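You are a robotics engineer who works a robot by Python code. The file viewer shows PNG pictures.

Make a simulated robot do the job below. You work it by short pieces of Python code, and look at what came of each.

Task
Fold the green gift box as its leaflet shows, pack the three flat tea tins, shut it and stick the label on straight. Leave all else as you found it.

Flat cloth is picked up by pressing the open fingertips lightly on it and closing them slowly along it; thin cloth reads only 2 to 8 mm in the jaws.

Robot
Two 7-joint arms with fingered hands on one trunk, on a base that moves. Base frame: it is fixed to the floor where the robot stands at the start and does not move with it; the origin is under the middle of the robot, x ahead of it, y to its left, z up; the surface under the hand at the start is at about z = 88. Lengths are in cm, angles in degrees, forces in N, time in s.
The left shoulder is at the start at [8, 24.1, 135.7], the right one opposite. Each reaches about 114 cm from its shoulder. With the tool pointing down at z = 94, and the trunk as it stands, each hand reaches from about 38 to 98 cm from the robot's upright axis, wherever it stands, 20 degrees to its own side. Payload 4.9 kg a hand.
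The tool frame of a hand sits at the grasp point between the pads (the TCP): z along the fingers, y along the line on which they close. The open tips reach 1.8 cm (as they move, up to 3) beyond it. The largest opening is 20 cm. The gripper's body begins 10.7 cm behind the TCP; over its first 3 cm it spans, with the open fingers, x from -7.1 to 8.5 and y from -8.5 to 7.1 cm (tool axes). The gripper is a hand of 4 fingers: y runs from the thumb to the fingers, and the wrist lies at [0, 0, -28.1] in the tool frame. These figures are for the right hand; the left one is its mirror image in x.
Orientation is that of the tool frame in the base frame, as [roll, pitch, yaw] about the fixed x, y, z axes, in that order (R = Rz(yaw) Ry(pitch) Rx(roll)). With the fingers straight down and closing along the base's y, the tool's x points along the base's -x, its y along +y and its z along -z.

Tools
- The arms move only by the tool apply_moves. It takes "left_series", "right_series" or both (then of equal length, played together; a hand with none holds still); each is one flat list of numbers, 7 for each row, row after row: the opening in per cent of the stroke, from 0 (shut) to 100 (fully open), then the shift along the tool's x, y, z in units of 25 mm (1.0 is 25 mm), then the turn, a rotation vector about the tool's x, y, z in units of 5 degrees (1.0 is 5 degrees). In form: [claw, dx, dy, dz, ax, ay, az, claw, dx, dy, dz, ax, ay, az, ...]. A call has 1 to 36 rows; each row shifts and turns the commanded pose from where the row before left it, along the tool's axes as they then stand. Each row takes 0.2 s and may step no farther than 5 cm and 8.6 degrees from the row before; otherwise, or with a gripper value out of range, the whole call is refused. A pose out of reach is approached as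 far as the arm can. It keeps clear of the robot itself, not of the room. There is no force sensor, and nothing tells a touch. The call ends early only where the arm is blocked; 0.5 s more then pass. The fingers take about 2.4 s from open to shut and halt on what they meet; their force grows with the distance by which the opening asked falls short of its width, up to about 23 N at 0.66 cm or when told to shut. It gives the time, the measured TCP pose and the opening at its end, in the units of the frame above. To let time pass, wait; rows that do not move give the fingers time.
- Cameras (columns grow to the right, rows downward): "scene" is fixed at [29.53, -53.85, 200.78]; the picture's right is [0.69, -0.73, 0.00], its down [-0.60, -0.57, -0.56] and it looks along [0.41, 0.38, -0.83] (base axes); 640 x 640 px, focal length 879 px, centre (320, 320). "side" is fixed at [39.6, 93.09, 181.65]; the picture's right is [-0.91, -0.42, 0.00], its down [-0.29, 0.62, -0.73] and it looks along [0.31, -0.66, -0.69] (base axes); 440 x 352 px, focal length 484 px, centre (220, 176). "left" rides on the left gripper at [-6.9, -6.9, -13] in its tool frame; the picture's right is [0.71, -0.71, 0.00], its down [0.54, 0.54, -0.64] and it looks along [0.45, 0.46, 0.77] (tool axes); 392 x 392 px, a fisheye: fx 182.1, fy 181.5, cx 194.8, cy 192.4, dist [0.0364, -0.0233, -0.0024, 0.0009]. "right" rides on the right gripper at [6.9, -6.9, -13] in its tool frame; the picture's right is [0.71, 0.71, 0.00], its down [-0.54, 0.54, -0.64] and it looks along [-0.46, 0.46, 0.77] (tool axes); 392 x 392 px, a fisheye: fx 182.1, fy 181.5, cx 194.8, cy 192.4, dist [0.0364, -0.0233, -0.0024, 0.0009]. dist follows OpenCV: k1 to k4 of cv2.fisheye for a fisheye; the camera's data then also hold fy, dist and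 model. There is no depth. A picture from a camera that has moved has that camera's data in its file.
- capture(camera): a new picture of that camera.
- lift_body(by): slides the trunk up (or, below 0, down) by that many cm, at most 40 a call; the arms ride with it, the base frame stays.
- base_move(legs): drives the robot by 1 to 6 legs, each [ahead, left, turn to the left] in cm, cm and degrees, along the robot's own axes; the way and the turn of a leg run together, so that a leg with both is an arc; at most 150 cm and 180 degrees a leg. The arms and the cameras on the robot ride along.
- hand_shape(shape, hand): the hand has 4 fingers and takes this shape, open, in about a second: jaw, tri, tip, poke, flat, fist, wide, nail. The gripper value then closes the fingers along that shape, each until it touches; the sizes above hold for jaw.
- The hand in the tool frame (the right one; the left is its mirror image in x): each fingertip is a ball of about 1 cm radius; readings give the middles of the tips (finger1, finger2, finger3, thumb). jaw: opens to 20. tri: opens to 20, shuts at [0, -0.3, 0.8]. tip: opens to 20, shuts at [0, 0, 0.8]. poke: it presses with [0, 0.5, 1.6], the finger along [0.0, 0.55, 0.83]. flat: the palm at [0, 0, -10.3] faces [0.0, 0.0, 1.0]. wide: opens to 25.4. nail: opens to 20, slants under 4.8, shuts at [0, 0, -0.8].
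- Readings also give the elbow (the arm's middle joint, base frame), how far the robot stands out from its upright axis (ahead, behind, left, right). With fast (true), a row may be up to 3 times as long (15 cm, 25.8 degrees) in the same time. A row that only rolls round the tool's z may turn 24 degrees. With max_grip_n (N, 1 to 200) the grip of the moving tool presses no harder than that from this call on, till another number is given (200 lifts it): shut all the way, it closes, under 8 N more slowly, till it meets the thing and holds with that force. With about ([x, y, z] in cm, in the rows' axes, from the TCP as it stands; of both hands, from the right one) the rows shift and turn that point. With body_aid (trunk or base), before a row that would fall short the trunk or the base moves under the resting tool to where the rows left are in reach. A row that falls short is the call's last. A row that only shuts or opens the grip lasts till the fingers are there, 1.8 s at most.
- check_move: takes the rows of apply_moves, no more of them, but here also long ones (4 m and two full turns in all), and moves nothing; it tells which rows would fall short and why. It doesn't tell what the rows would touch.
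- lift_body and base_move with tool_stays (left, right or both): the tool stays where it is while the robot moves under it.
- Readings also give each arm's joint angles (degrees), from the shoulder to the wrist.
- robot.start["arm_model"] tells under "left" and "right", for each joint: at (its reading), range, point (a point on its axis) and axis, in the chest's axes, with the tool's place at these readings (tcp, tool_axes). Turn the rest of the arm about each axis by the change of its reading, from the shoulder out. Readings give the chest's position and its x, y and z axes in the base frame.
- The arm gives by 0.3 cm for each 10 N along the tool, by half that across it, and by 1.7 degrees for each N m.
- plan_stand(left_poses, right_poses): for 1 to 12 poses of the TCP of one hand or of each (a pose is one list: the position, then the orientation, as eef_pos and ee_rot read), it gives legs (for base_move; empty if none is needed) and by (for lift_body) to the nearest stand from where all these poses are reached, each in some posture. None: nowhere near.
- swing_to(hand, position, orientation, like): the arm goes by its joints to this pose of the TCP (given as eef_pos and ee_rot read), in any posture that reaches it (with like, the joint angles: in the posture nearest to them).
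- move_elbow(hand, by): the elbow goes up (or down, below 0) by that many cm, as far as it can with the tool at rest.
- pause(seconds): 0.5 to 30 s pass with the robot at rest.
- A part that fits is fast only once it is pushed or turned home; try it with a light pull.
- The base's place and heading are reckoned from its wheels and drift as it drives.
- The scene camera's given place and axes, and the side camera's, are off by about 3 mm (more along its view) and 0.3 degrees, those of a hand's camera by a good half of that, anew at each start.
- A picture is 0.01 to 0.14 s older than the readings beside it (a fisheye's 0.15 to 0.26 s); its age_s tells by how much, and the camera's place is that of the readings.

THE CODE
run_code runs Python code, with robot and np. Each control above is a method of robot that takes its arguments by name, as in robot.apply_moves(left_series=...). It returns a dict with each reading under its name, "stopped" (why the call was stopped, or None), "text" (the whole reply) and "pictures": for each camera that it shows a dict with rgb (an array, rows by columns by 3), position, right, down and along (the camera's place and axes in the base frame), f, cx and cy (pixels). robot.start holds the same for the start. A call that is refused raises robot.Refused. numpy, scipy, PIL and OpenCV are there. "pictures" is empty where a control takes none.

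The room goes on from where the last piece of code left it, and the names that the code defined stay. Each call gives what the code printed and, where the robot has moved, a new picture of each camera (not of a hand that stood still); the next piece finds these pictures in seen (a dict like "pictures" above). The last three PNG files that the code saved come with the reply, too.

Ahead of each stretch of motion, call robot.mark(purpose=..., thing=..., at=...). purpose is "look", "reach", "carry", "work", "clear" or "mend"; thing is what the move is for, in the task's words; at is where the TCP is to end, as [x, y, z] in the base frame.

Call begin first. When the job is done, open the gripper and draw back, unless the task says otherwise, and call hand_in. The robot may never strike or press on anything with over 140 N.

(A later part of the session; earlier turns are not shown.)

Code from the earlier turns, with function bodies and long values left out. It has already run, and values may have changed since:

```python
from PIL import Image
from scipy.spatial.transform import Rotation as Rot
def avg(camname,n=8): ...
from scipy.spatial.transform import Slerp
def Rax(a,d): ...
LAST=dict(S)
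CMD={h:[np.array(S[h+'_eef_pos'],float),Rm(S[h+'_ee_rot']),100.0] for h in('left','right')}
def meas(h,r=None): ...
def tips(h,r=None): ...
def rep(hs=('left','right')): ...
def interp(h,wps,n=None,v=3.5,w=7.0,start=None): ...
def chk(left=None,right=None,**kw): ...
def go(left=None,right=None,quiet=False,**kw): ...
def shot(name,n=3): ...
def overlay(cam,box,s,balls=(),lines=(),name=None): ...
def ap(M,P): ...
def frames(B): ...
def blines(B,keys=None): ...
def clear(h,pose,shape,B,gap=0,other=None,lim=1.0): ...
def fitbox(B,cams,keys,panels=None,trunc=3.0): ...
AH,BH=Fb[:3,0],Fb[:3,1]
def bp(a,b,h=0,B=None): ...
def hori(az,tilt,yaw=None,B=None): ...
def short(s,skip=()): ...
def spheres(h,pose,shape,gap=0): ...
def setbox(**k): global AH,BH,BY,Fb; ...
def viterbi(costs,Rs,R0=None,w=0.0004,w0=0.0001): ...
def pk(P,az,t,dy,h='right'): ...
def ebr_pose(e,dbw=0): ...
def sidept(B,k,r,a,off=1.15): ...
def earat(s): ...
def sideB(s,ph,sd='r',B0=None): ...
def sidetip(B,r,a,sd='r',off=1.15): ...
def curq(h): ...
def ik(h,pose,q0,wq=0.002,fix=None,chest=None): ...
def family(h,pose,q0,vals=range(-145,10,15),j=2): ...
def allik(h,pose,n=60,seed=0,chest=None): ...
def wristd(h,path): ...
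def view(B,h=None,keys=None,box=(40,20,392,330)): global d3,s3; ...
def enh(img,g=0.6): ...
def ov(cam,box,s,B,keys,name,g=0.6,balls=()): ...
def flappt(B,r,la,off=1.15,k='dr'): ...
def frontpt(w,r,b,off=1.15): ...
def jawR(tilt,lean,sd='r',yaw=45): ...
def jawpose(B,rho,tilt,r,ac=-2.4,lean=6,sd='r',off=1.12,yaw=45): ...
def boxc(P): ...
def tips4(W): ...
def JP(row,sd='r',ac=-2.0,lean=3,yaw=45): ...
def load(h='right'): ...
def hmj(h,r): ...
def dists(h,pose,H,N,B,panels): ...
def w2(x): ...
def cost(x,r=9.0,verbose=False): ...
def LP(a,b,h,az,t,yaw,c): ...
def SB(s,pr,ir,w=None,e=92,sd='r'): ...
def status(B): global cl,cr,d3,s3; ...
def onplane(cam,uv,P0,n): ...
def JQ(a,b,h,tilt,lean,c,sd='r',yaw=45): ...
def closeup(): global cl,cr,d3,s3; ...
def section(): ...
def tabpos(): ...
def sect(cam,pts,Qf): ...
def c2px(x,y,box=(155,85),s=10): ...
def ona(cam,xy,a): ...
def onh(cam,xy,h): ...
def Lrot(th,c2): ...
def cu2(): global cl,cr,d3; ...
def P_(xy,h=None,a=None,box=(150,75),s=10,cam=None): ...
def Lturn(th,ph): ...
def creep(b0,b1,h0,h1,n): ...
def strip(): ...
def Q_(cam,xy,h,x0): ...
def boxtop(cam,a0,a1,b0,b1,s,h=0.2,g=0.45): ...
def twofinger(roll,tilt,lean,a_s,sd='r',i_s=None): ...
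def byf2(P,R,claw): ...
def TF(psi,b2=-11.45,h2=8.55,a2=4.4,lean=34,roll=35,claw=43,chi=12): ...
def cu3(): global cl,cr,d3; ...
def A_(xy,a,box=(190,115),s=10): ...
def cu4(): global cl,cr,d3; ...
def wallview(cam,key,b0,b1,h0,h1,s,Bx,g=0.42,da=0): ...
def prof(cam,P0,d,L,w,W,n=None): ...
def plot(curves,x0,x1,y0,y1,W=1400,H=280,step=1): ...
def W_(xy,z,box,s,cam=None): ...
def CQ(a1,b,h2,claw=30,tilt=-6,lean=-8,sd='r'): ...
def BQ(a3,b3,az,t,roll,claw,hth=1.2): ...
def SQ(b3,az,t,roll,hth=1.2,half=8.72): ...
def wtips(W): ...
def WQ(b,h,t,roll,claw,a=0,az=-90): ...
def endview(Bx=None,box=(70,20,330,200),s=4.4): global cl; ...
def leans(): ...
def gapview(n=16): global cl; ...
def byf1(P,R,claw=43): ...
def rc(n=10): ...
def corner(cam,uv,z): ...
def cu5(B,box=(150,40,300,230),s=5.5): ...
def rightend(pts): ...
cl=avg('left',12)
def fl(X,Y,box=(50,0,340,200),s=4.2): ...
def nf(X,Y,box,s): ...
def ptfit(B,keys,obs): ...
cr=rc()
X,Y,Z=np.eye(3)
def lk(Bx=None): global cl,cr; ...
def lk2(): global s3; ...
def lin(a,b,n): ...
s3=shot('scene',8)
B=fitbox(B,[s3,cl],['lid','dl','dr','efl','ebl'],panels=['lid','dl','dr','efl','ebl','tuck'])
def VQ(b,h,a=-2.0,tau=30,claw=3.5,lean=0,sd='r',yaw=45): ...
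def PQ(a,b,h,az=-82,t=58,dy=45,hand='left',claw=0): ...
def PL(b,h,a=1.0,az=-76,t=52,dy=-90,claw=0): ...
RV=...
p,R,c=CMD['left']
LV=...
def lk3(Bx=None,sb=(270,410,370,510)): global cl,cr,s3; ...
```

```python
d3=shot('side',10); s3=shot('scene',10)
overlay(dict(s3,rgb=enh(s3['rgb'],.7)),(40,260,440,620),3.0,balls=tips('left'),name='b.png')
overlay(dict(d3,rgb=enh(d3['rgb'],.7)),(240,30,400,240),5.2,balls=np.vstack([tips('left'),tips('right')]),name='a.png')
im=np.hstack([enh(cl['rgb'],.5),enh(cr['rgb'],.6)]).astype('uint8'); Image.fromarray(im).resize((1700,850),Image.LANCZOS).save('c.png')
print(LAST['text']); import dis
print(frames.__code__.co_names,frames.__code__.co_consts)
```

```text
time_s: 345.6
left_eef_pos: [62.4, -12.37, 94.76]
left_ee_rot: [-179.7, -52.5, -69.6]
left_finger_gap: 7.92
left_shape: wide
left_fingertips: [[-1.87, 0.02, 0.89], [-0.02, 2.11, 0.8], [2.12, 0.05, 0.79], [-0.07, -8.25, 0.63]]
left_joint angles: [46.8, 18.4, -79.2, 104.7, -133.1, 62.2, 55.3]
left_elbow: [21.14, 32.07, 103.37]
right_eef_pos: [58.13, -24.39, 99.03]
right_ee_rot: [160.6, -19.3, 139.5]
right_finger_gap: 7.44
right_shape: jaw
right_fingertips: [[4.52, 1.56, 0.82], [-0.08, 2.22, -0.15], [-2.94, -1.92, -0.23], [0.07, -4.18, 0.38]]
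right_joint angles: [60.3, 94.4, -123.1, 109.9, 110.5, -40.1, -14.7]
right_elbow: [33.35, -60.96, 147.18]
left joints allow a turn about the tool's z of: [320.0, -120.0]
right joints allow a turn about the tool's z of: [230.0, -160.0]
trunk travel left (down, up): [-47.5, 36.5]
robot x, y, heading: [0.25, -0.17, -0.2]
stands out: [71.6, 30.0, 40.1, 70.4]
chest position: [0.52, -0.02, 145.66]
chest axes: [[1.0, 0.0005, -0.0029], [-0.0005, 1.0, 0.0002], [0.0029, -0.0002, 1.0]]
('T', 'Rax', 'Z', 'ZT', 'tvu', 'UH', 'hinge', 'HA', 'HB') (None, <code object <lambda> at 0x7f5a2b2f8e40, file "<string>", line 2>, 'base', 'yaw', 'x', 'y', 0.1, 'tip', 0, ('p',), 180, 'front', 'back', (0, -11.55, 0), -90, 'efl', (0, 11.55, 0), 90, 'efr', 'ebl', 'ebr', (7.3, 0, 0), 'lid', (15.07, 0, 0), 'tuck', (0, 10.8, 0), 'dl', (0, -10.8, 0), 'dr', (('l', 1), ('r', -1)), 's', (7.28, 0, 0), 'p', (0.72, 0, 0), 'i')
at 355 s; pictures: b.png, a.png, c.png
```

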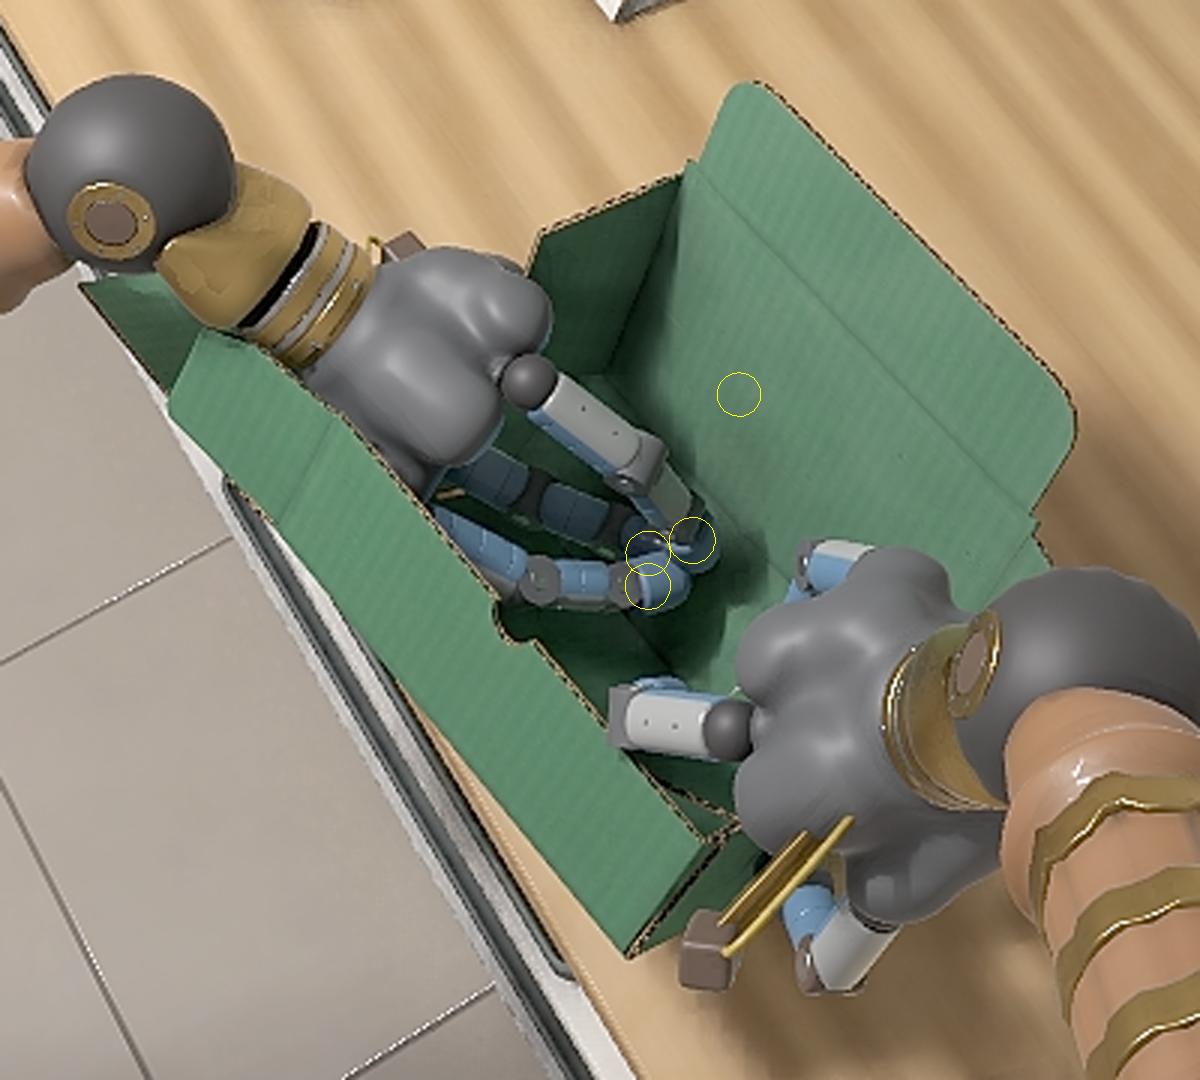

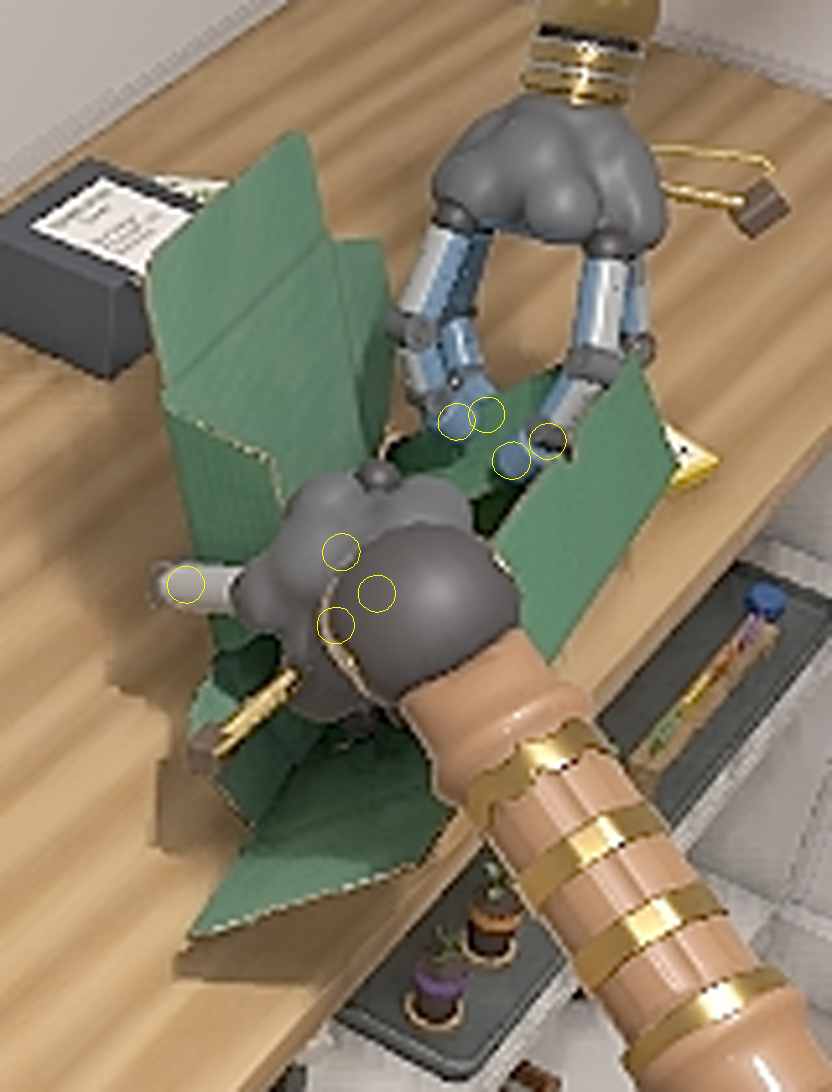

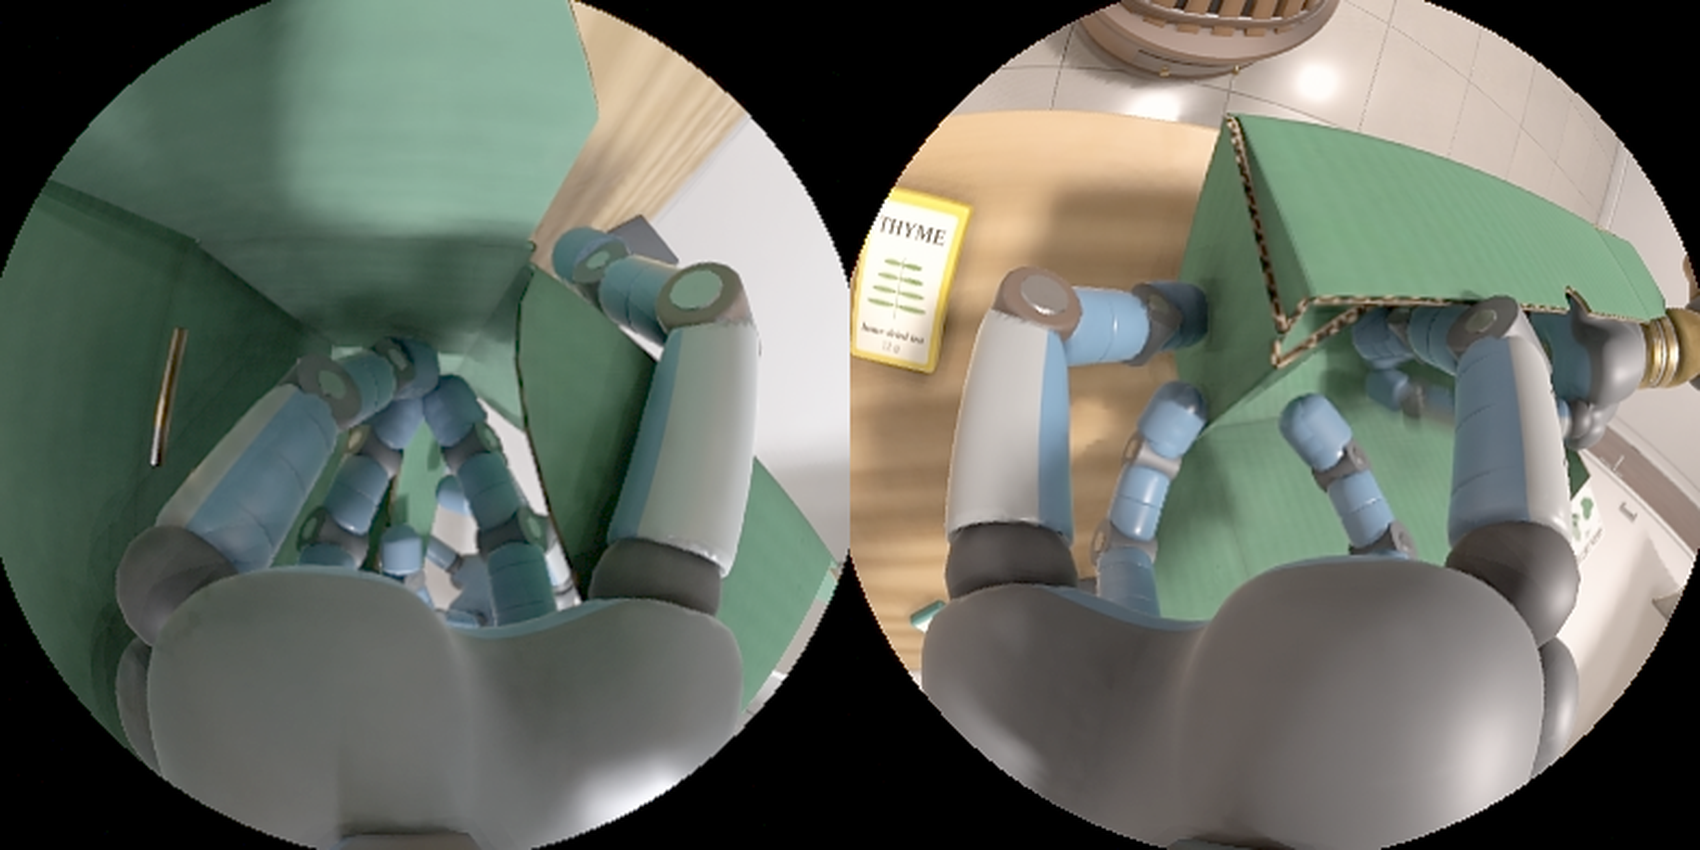

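```python
_frames0=frames
def frames(B):
    F=_frames0(B)
    if B.get('rb') or B.get('ra') or B.get('dz'):
        M=F['base']; c=ap(M,[7.78,0,-0.1]); Rr=Rax(M[:3,0],B.get('ra',0))@Rax(M[:3,1],B.get('rb',0))
        G=np.eye(4); G[:3,:3]=Rr; G[:3,3]=c-Rr@c+np.array([0,0,B.get('dz',0)])
        F={k:G@v for k,v in F.items()}
    return F
bs=(40,260,440,620); bd=(240,30,400,240)
S=lambda x,y:nf(x,y,bs,3.0); D=lambda x,y:nf(x,y,bd,5.2); Cc=lambda x,y:np.array([(x%850)/2.168-.5,y/2.168-.5])
obs=[(s3,'front',[0,11.55,0],S(628,952)),(s3,'front',[7.35,11.55,0],S(700,842)),(s3,'front',[0,-11.55,0],S(275,525)),(s3,'front',[7.35,-11.55,0],S(340,420)),
(s3,'lid',[15.07,10.8,0],S(690,162)),(s3,'lid',[15.07,-10.8,0],S(1035,522)),(s3,'lid',[0,10.8,0],S(605,372)),(s3,'dl',[6.4,-12.05,0],S(540,232)),
(d3,'front',[7.35,11.55,0],D(638,358)),(d3,'front',[0,11.55,0],D(675,462)),(d3,'lid',[15.07,10.8,0],D(165,398)),(d3,'lid',[15.07,-10.8,0],D(330,240)),
(cr,'front',[0,11.55,0],Cc(1240,118)),(cr,'front',[7.35,11.55,0],Cc(1303,302)),(cl,'back',[0,11.55,0],Cc(197,238)),(cl,'back',[7.33,11.55,0],Cc(535,243))]
BT=ptfit(dict(B,rb=45,ra=0.1,dz=0.1,x=56,y=-14,yaw=8,dl=70),['x','y','yaw','rb','ra','dz','front','back','lid','dl'],obs)
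BT=fitbox(BT,[s3,d3],['efl','ebl','sl','dr'],panels=['efl','ebl','sl','il','dr']); print(BT)
overlay(dict(s3,rgb=enh(s3['rgb'],.7)),bs,3.0,balls=tips('left'),lines=blines(BT),name='b.png')
overlay(dict(d3,rgb=enh(d3['rgb'],.7)),bd,5.2,lines=blines(BT),name='a.png')
overlay(dict(cr,rgb=enh(cr['rgb'],.6)),(90,20,392,260),3.8,balls=tips('right'),lines=blines(BT,['sr','pr','ir','front','efr']),name='c.png')
FT=frames(BT)['base']; tb=lambda P:((np.array(P)-FT[:3,3])@FT[:3,:3]).round(1).tolist()
print('L',tb(tips('left')),tb(meas('left')[0]),'R',tb(tips('right')),tb(meas('right')[0]))
print([ap(FT,[a,b,0]).round(1).tolist() for a in(-7.68,7.68) for b in(-11.87,11.87)])
```

```text
{'x': 52.26, 'y': -13.59, 'yaw': -5.2, 'rb': 43.8, 'ra': 5.84, 'dz': 0.94, 'front': 77.7, 'back': 82.84, 'lid': 31.77, 'dl': 75.16} [[-0.8, 0.5], [1.8, 1.4], [0.4, 1.2], [-0.9, -2.4], [0.1, -0.7], [2.0, 1.8], [-1.4, 0.1], [-0.5, 0.2], [-0.2, -1.8], [0.6, 1.5], [-0.1, -1.2], [0.0, -1.7], [-5.2, -0.6], [1.0, 0.4], [-0.5, -0.7], [0.4, -0.3]]
{'x': 52.26, 'y': -13.59, 'yaw': -5.2, 'back': 82.84, 'lid': 31.77, 'dr': -0.9, 'front': 77.7, 'efr': 90, 'ebr': 90, 'sr': 87, 'pr': 42, 'ir': 97, 'dl': 75.16, 'efl': -7.44, 'ebl': 10.66, 'rb': 43.8, 'ra': 5.84, 'dz': 0.94, 'sl': -1.06}
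L [[6.8, 2.9, 3.8], [4.6, 1.2, 4.1], [5.1, 1.1, 7.0], [11.5, 5.8, 10.2]] [5.5, 2.7, 5.5] R [[-3.0, -5.1, 6.1], [0.0, -7.6, 8.7], [0.9, -12.3, 7.2], [-1.6, -12.0, 4.4]] [-0.6, -9.1, 7.2]
[[47.8, -26.1, 98.4], [49.9, -2.6, 100.9], [58.9, -26.1, 87.9], [61.1, -2.5, 90.3]]
at 355 s; pictures: b.png, a.png, c.png
```

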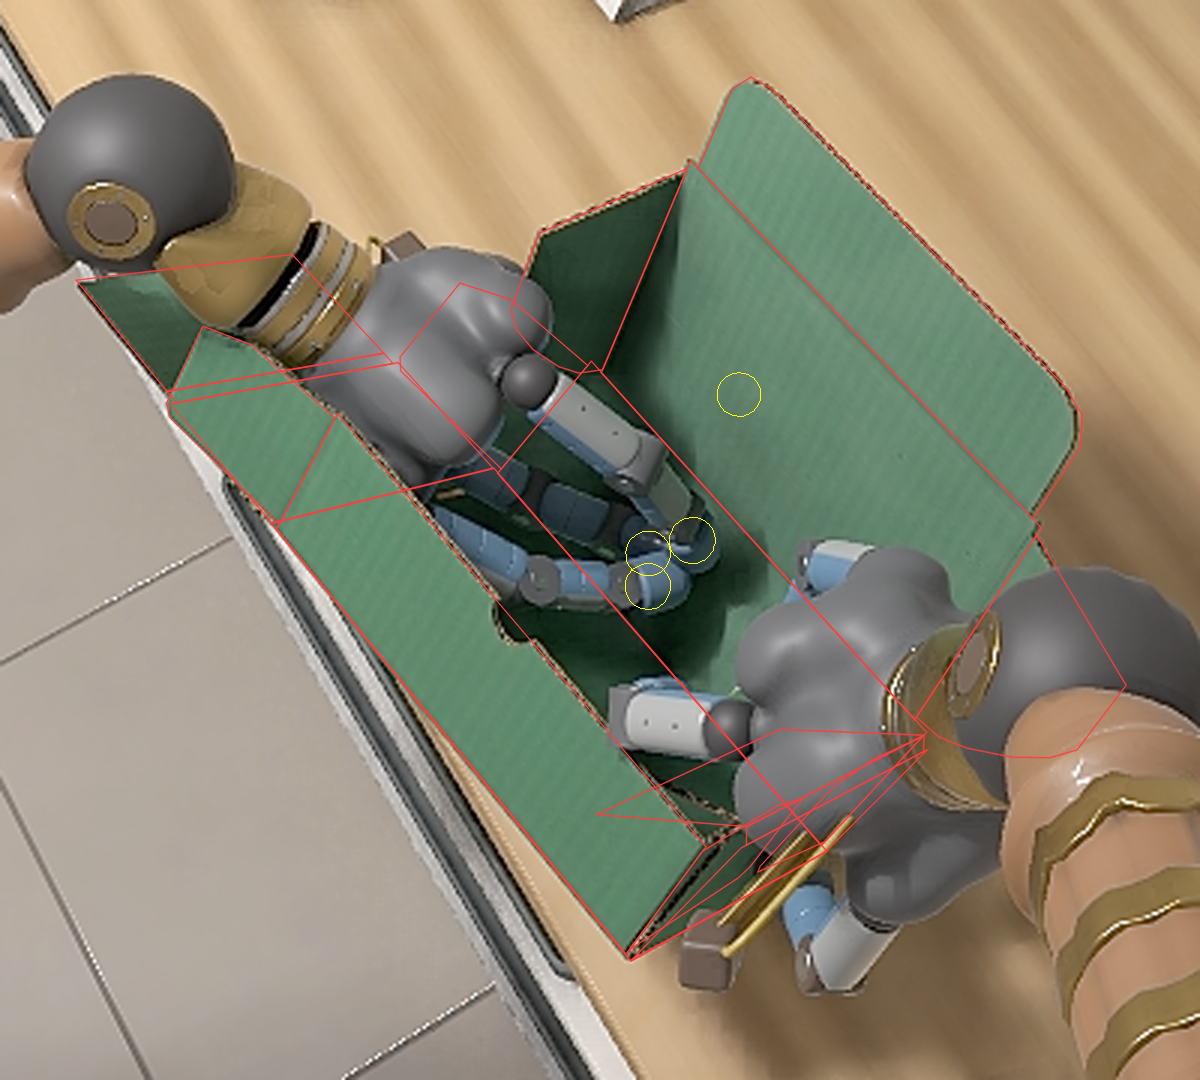

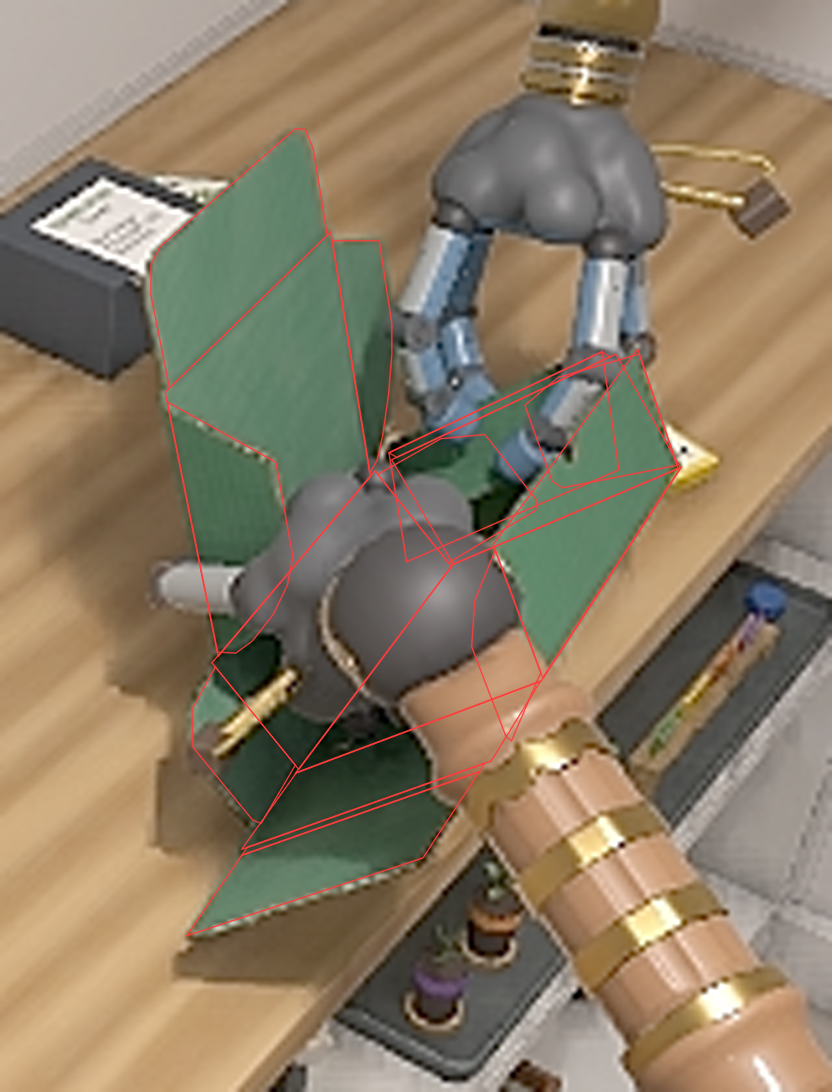

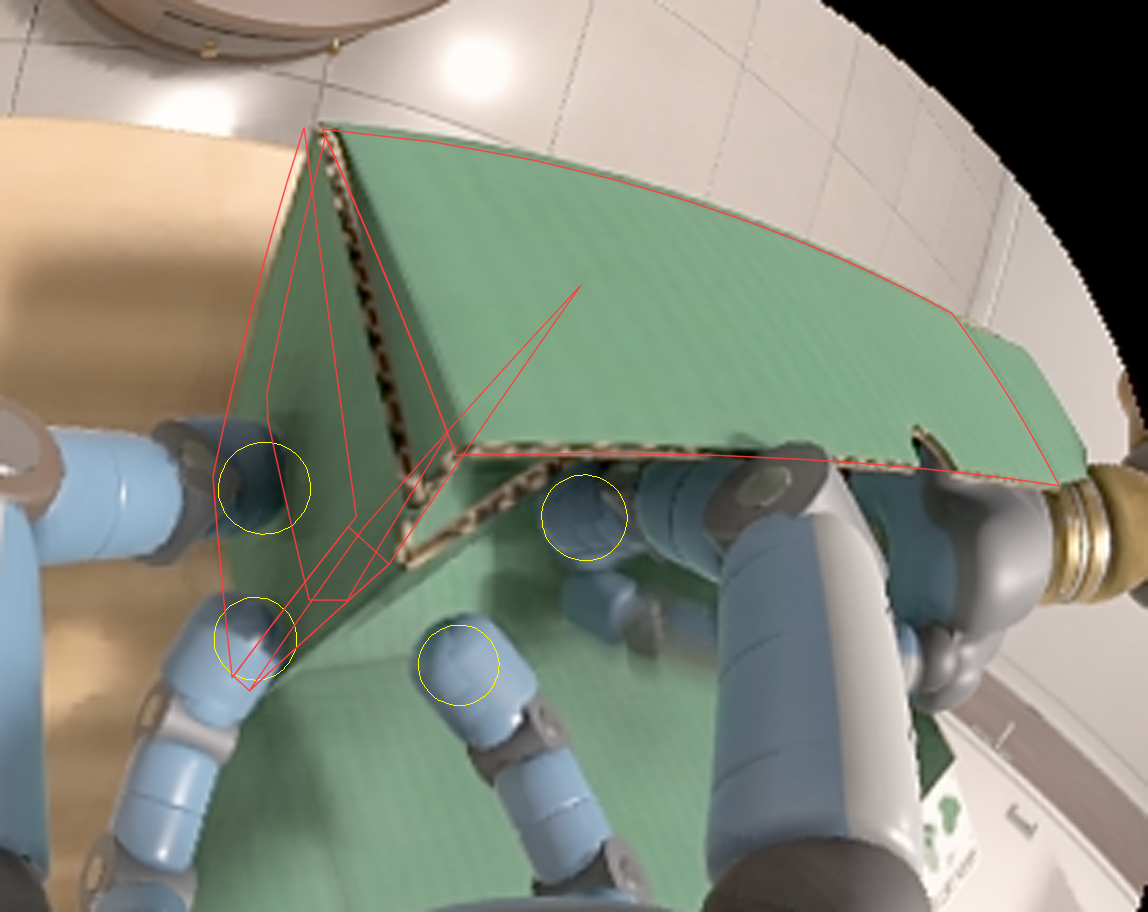

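```python
def Mx(p,R): M=np.eye(4); M[:3,:3]=R; M[:3,3]=p; return M
G0=frames(BT)['base']; G1=frames(dict(B,x=61.0,y=-8.5,yaw=2.0))['base'].copy(); G1[2,3]+=0.25
def eased(h,f):
    m=meas(h); c=CMD[h]; R=Slerp([0,1],Rot.from_matrix([m[1],c[1]]))(f).as_matrix(); return Mx(m[0]+(c[0]-m[0])*f,R)
HL,HR=eased('left',0.35),eased('right',0.45)
n=16; ss=(1-np.cos(np.pi*np.arange(1,n+1)/n))/2; sl_=Slerp([0,1],Rot.from_matrix([G0[:3,:3],G1[:3,:3]])); piv=np.array([7.78,-11.87,-0.1])
LS=[[HL[:3,3],HL[:3,:3],0]]; RSs=[[HR[:3,3],HR[:3,:3],3.5]]
for s in ss:
    R=sl_(s).as_matrix(); pv=ap(G0,piv)*(1-s)+ap(G1,piv)*s+Z*0.9*np.sin(np.pi*s); G=Mx(pv-R@piv,R)@np.linalg.inv(G0)
    for H,Lst,c in((HL,LS,0),(HR,RSs,3.5)): M=G@H; Lst.append([M[:3,3],M[:3,:3],c])
print(LS[-1][0].round(1),LS[-1][1][:,2].round(2),RSs[-1][0].round(1),RSs[-1][1][:,2].round(2))
for h,Lst in(('left',LS),('right',RSs)):
    q=curq(h)
    for P in Lst[::4]: q,e=ik(h,P,q); print(h,q.round(0),round(e,2),round(float(wristd(h,P)),1) if 1 else '')
    Q,r_,N=spheres(h,Lst[-1],'jaw',5); print('lowest',(Q[:,2]-r_).min().round(1))
r=chk(LS,RSs)
```

```text
[66.4 -6.1 93.5] [ 0.64 -0.75 -0.15] [ 60.9 -17.2  95.4] [ 0.58  0.4  -0.71]
Traceback (most recent call last):
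  File "code212", line 14, in <module>
    for P in Lst[::4]: q,e=ik(h,P,q); print(h,q.round(0),round(e,2),round(float(wristd(h,P)),1) if 1 else '')
                                                                                ~~~~~~^^^^^
  File "code85", line 2, in wristd
    sh=np.array(LAST['chest position'][:2])+np.array([7.35,24 if h=='left' else -24]); return [round(float(np.linalg.norm((P[0]-28.1*P[1][:,2])[:2]-sh)),1) for P in path]
                                                                                                                                     ~~~~^^^^^
IndexError: invalid index to scalar variable.
at 355 s; pictures: none, as the robot has not moved
```

```python
for h,Lst in(('left',LS),('right',RSs)):
    q=curq(h)
    for P in Lst[::4]: q,e=ik(h,P,q); print(h,q.round(0),round(e,2))
    print(wristd(h,Lst[::4]))
    Q,r_,N=spheres(h,Lst[-1],'jaw',5); print('lowest',(Q[:,2]-r_).min().round(1))
r=chk(LS,RSs)
```

```text
left [  45.   19.  -79.  103. -132.   62.   55.] 0.0
left [  52.   16.  -82.  105. -135.   59.   49.] 0.0
left [  70.   20. -103.  106. -134.   40.   40.] 0.0
left [  71.   29. -114.  101. -129.   13.   32.] 0.0
left [  67.   34. -117.   97. -129.    0.   32.] 0.0
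[49.3, 47.4, 43.9, 41.8, 41.5]
lowest 87.9
right [  60.   93. -123.  108.  111.  -41.  -17.] 0.0
right [  60.   95. -124.  113.  103.  -33.  -11.] 0.0
right [  67.   85. -120.  121.   65.  -37.    8.] 0.0
right [  73.   70. -120.  124.   35.  -42.   11.] 0.0
right [  75.   65. -122.  124.   25.  -41.   11.] 0.0
[52.6, 49.9, 43.8, 38.7, 37.0]
lowest 91.6
every row is in reach
left fingertips at the last pose, as now bent (base frame): [[67.2, -6.4, 93.1], [66.1, -7.3, 92.9], [66.5, -7.2, 94.3], [72.1, -3.1, 98.3]]
right fingertips at the last pose, as now bent (base frame): [[58.1, -13.2, 94.5], [61.3, -15.6, 97.1], [62.5, -20.3, 95.5], [60.0, -20.1, 92.7]]
at 357 s; pictures: scene, side
```

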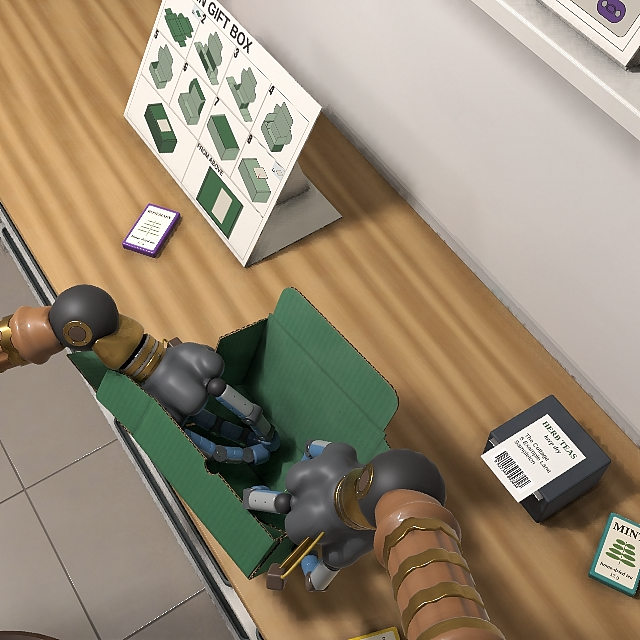

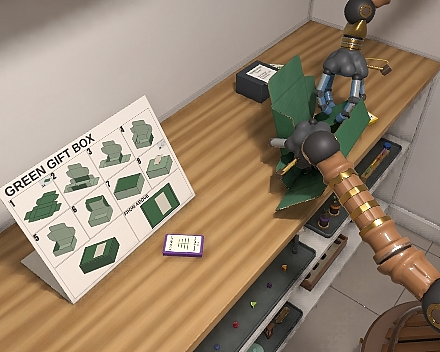

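```python
for k,s in enumerate(np.r_[0,ss]):
    LS[k][0]=LS[k][0]+Z*0.35*s; RSs[k][0]=RSs[k][0]+Z*0.35*s
robot.mark(purpose='mend',thing='green gift box',at=RSs[-1][0].round(1).tolist())
go(LS,RSs)
s3=shot('scene',2); d3=shot('side',2)
BF=dict(BT,x=61.0,y=-8.5,yaw=2.0,rb=0,ra=0,dz=0.6)
overlay(dict(s3,rgb=enh(s3['rgb'],.7)),(20,240,420,600),3.0,lines=blines(BF),name='b.png')
overlay(dict(d3,rgb=enh(d3['rgb'],.7)),(220,40,390,270),4.6,lines=blines(BF),name='a.png')
```

```text
t 360.7 stopped None
left wide p [66.3  -5.8  94.23] err [-0.1   0.31  0.35] rerr [-0.66  0.38  0.11] gap 6.87 q [69.7, 32.7, -117.1, 98.3, -99.6, 2.2, 1.9] elb [19.28, 43.8, 107.28]
   tips tool [[-0.66, -0.26, 0.74], [0.09, 1.07, 0.81], [0.93, -0.29, 0.87], [-0.05, -7.72, 0.81]]
   tips base [[67.2, -5.92, 93.75], [66.07, -6.94, 93.55], [66.71, -6.76, 95.01], [72.0, -2.86, 98.6]]
right jaw p [ 60.82 -18.07  96.12] err [-0.11 -0.83  0.35] rerr [-0.68  0.8  -0.75] gap 7.3 q [71.9, 71.6, -124.6, 125.4, 21.0, -40.4, 21.0] elb [24.44, -62.69, 129.74]
   tips tool [[3.9, 0.29, 0.57], [0.01, 3.85, 0.7], [-4.16, -1.34, 0.59], [0.0, -4.44, 0.73]]
   tips base [[58.21, -15.51, 94.62], [62.25, -14.93, 97.96], [64.01, -21.11, 96.23], [60.05, -21.1, 92.88]]
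at 362 s; pictures: scene, right, left, side, b.png, a.png
```

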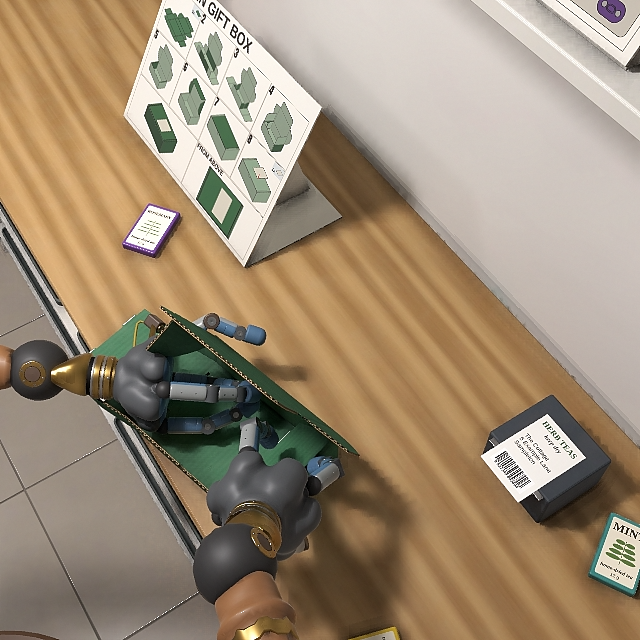

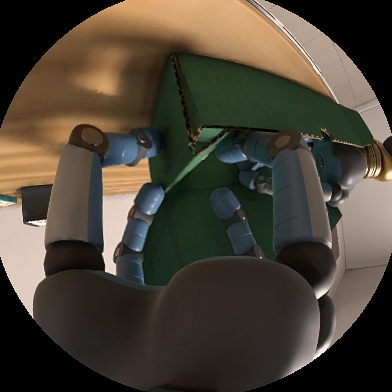

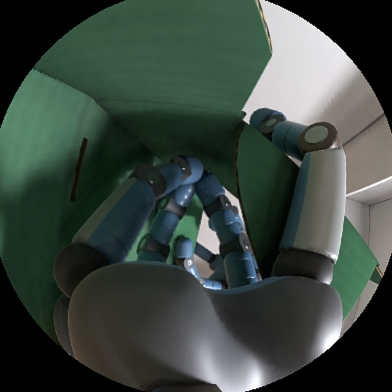

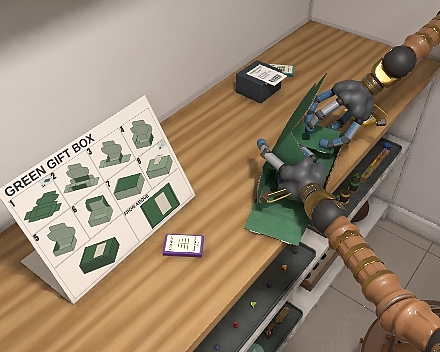

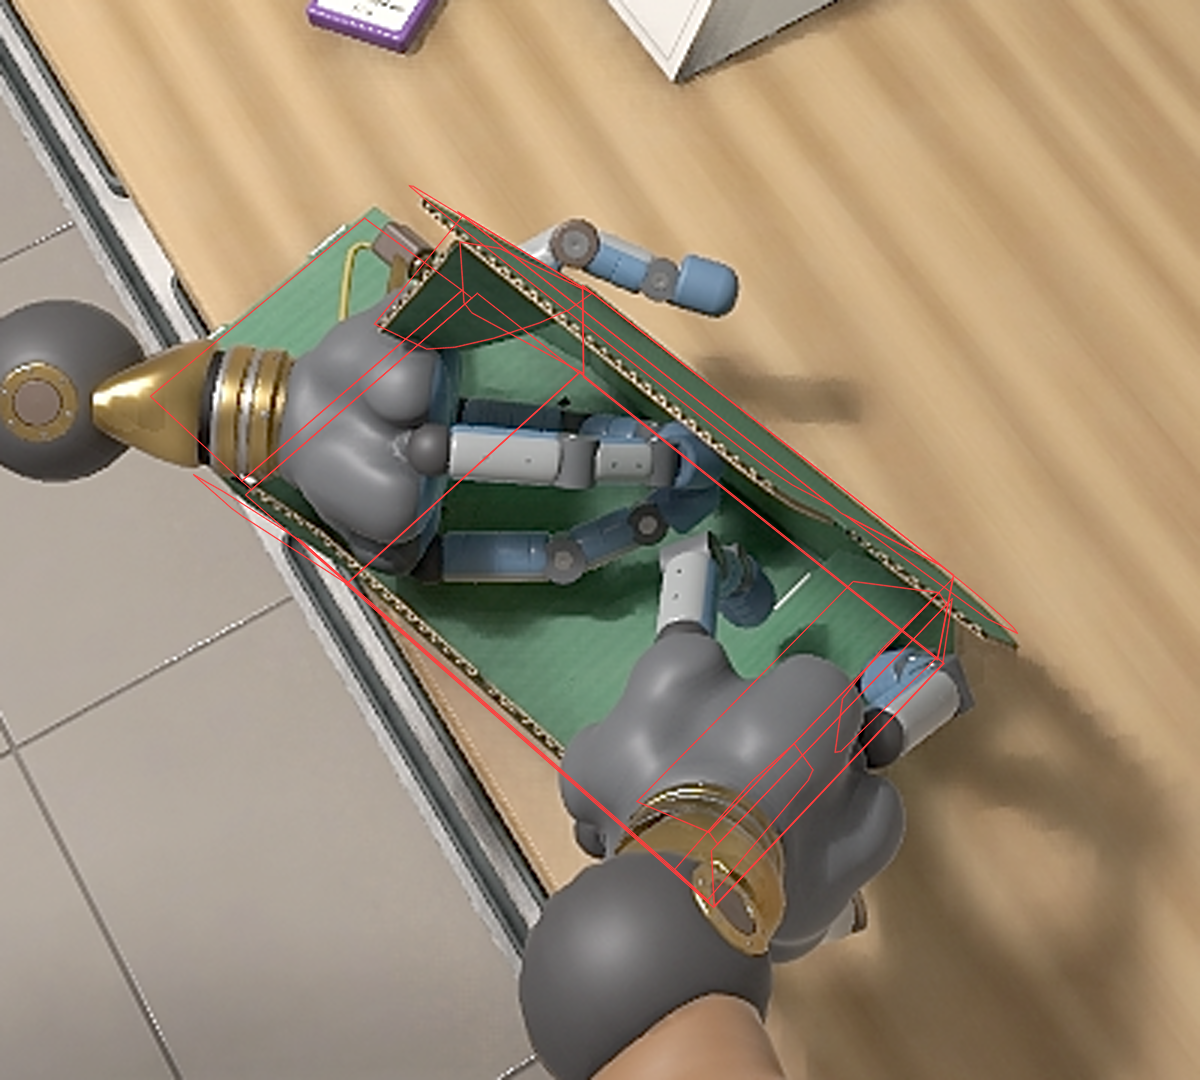

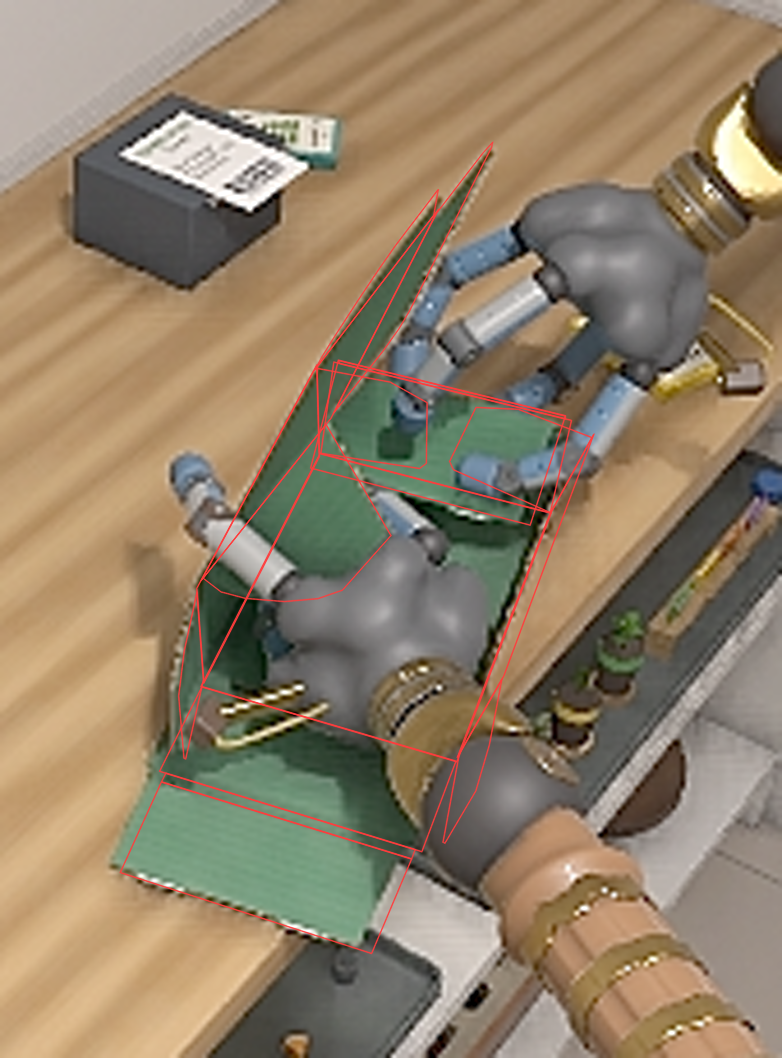

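```python
setbox(x=61.3,y=-8.5,yaw=1.5); B=dict(BF,x=61.3,y=-8.5,yaw=1.5,dz=0,front=84,back=85,lid=31,efl=-3,ebl=5,sl=0,sr=90,pr=42,ir=92)
for k in('rb','ra','dz'): B.pop(k)
pL,RL=meas('left')[:2]; pR,RR=meas('right')[:2]
print(boxc(pL).round(1),(RL.T@np.c_[AH,BH,Z]).round(2))
for d in((0,0,-.7),(0,3,-.7),(0,6,-.5),(0,9,0),(-1,11,2),(-3,12,4),(-5,12,6)):
    W=[pL+d[0]*AH+d[1]*BH+d[2]*Z,RL,0]
    print(d,short(clear('left',W,'jaw',B,gap=0,lim=0.3),['th']),'| TH',' '.join(w for w in clear('left',W,'jaw',B,gap=13.5,lim=0.3).split() if w.startswith('th')))
print(clear('right',[pR-.7*Z+.5*BH,RR,38],'jaw',B,gap=7.6,lim=0.4))
```

```text
[5.1 2.6 6.1] [[-0.39 -0.47  0.8 ]
 [-0.68 -0.44 -0.59]
 [ 0.62 -0.77 -0.15]]
(0, 0, -0.7) body/base:0.0 body/front:-2.1 body/efl:-1.8 neck/efl:-1.2 body/dl:-1.8 body/sl:-0.3 body/table:-0.1 | TH th/lid:-0.9 th/dl:-0.9
(0, 3, -0.7) body/front:-0.8 body/efl:-2.0 neck/efl:-0.1 body/dl:-0.1 body/sl:-0.3 body/table:-0.1 | TH 
(0, 6, -0.5) body/efl:-1.7 f3/dl:-0.1 body/sl:-0.1 body/pl:-0.1 body/il:-0.0 body/table:0.1 | TH 
(0, 9, 0) body/efl:-0.5 f3/dl:-0.8 f3_tip/dl:-0.5 | TH 
(-1, 11, 2) f2_tip/dl:-0.2 f3_tip/dl:-0.3 | TH 
(-3, 12, 4) f2_tip/dl:0.2 | TH 
(-5, 12, 6) f2_tip/dl:-0.0 f3_tip/dl:0.2 | TH 
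f1/front:-0.4 th/efr:0.4 th_tip/efr:-0.4 f3_tip/ebr:-0.0 f3_tip/sr:-0.1 th/sr:0.1 th_tip/sr:-0.7 f3_tip/pr:-0.7 f3_tip/ir:-0.7
at 362 s; pictures: none, as the robot has not moved
```

```python
robot.mark(purpose='mend',thing='green gift box',at=(pL+13*BH-3*AH+6*Z).round(1).tolist())
RA=interp('right',[[pR-.4*Z+.3*BH,RR,36],[pR-.8*Z+.2*BH,RR,40]],n=4)
LA=interp('left',[[pL-.3*Z+.3*BH,RL,0],[pL-.4*Z+.8*BH,RL,0]],n=4)
go(LA,RA,quiet=True,max_grip_n=1)
LB=interp('left',[[pL+d[0]*AH+d[1]*BH+d[2]*Z,RL,0] for d in((0,3.5,-.3),(0,7,0),(0,11,1),(-.5,13,3.5),(-3,13.5,6))],n=12)
go(left=LB); rep(['right'])
s3=shot('scene',3); d3=shot('side',3)
overlay(dict(s3,rgb=enh(s3['rgb'],.7)),(20,240,420,600),3.0,lines=blines(B),name='b.png')
overlay(dict(d3,rgb=enh(d3['rgb'],.7)),(220,40,390,270),4.6,lines=blines(B),name='a.png')
```

```text
t 368.0 stopped None
left wide p [ 62.78   7.6  100.31] err [-0.17 -0.02  0.08] rerr [ 0.08 -0.06  0.  ] gap 1.96 q [74.4, 59.3, -129.8, 111.8, -100.4, -12.5, 19.8] elb [21.24, 58.96, 120.54]
   tips tool [[-0.92, -0.32, 0.93], [-0.13, 1.19, 1.05], [0.91, -0.15, 1.0], [-0.01, -3.4, 0.8]]
   tips base [[63.94, 7.48, 99.63], [62.71, 6.33, 99.35], [63.18, 6.48, 100.97], [65.57, 8.55, 102.18]]
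t 368.0 stopped None
right jaw p [ 60.74 -17.89  95.69] err [-0.07 -0.02  0.37] rerr [ 0.58  0.82 -0.1 ] gap 7.91 q [71.7, 71.6, -124.7, 125.0, 21.8, -39.9, 21.2] elb [24.34, -62.61, 129.4]
   tips tool [[4.3, 0.19, 0.67], [0.04, 4.33, 0.62], [-4.53, -1.29, 0.61], [0.06, -4.93, 0.79]]
   tips base [[57.83, -15.12, 93.99], [62.27, -14.43, 97.89], [64.24, -21.09, 95.85], [59.77, -21.19, 92.07]]
at 369 s; pictures: scene, right, left, side, b.png, a.png
```

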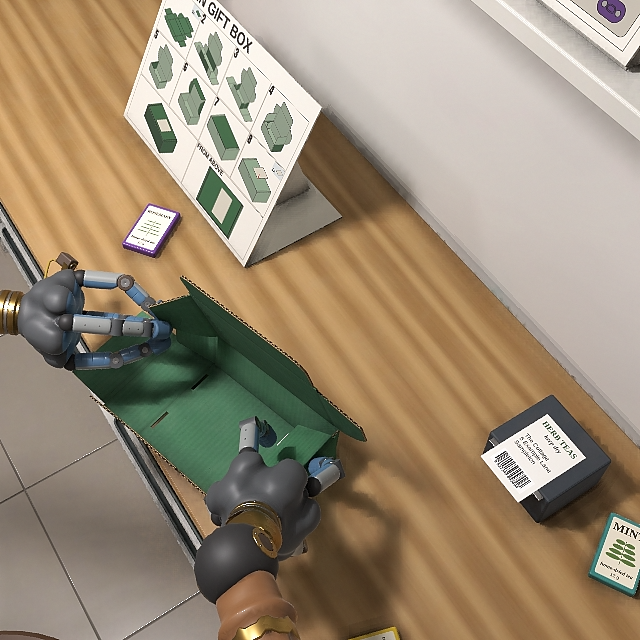

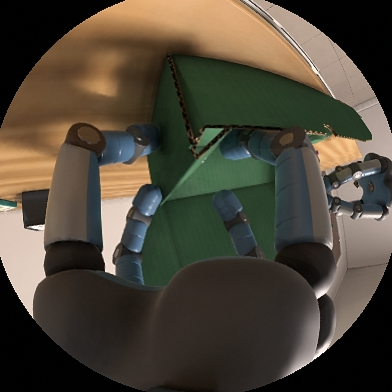

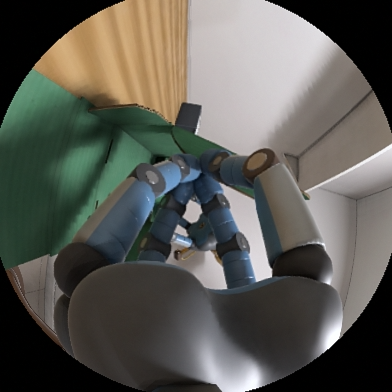

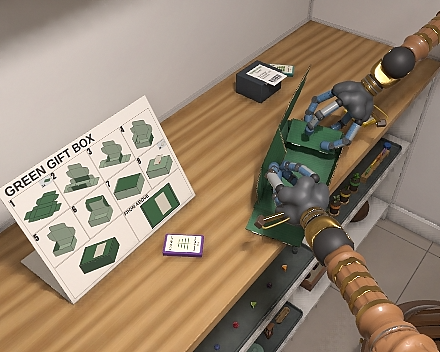

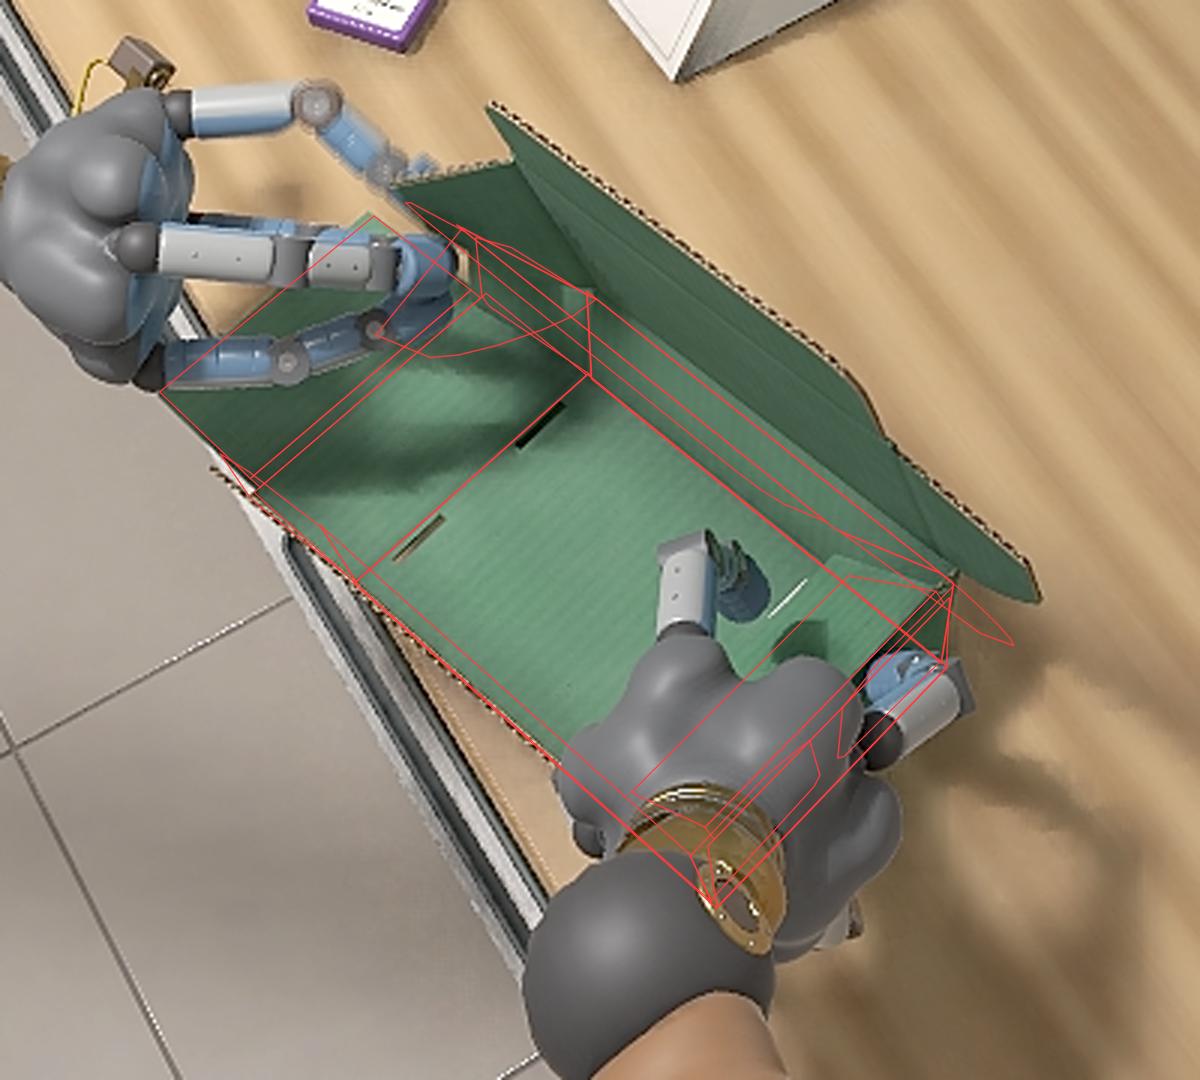

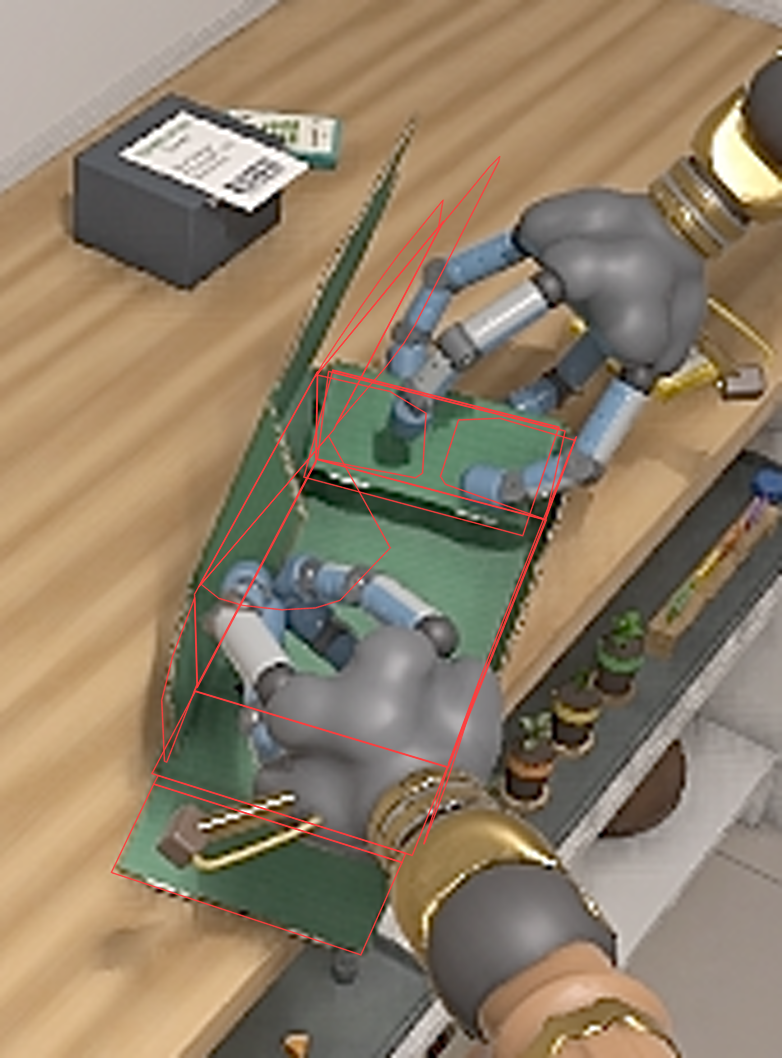

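```python
B.update(lid=15,dl=50,front=81,ir=88)
B=fitbox(B,[s3,d3],['x','y','yaw','front','back','lid','dl','dr'],panels=['base','front','back','lid','tuck','dl','dr','il']); print(B)
cr=rc()
overlay(dict(s3,rgb=enh(s3['rgb'],.7)),(20,240,420,600),3.0,lines=blines(B),name='b.png')
overlay(dict(d3,rgb=enh(d3['rgb'],.7)),(220,40,390,270),4.6,lines=blines(B),name='a.png')
overlay(dict(cr,rgb=enh(cr['rgb'],.5)),(90,20,392,260),3.8,balls=tips('right'),lines=blines(B,['sr','pr','ir','front','efr']),name='c.png')
```

```text
{'x': 61.52, 'y': -8.25, 'yaw': 2.38, 'back': 82.03, 'lid': 21.93, 'dr': 1.26, 'front': 77.09, 'efr': 90, 'ebr': 90, 'sr': 90, 'pr': 42, 'ir': 88, 'dl': 32.56, 'efl': -3, 'ebl': 5, 'sl': 0}
at 369 s; pictures: b.png, a.png, c.png
```

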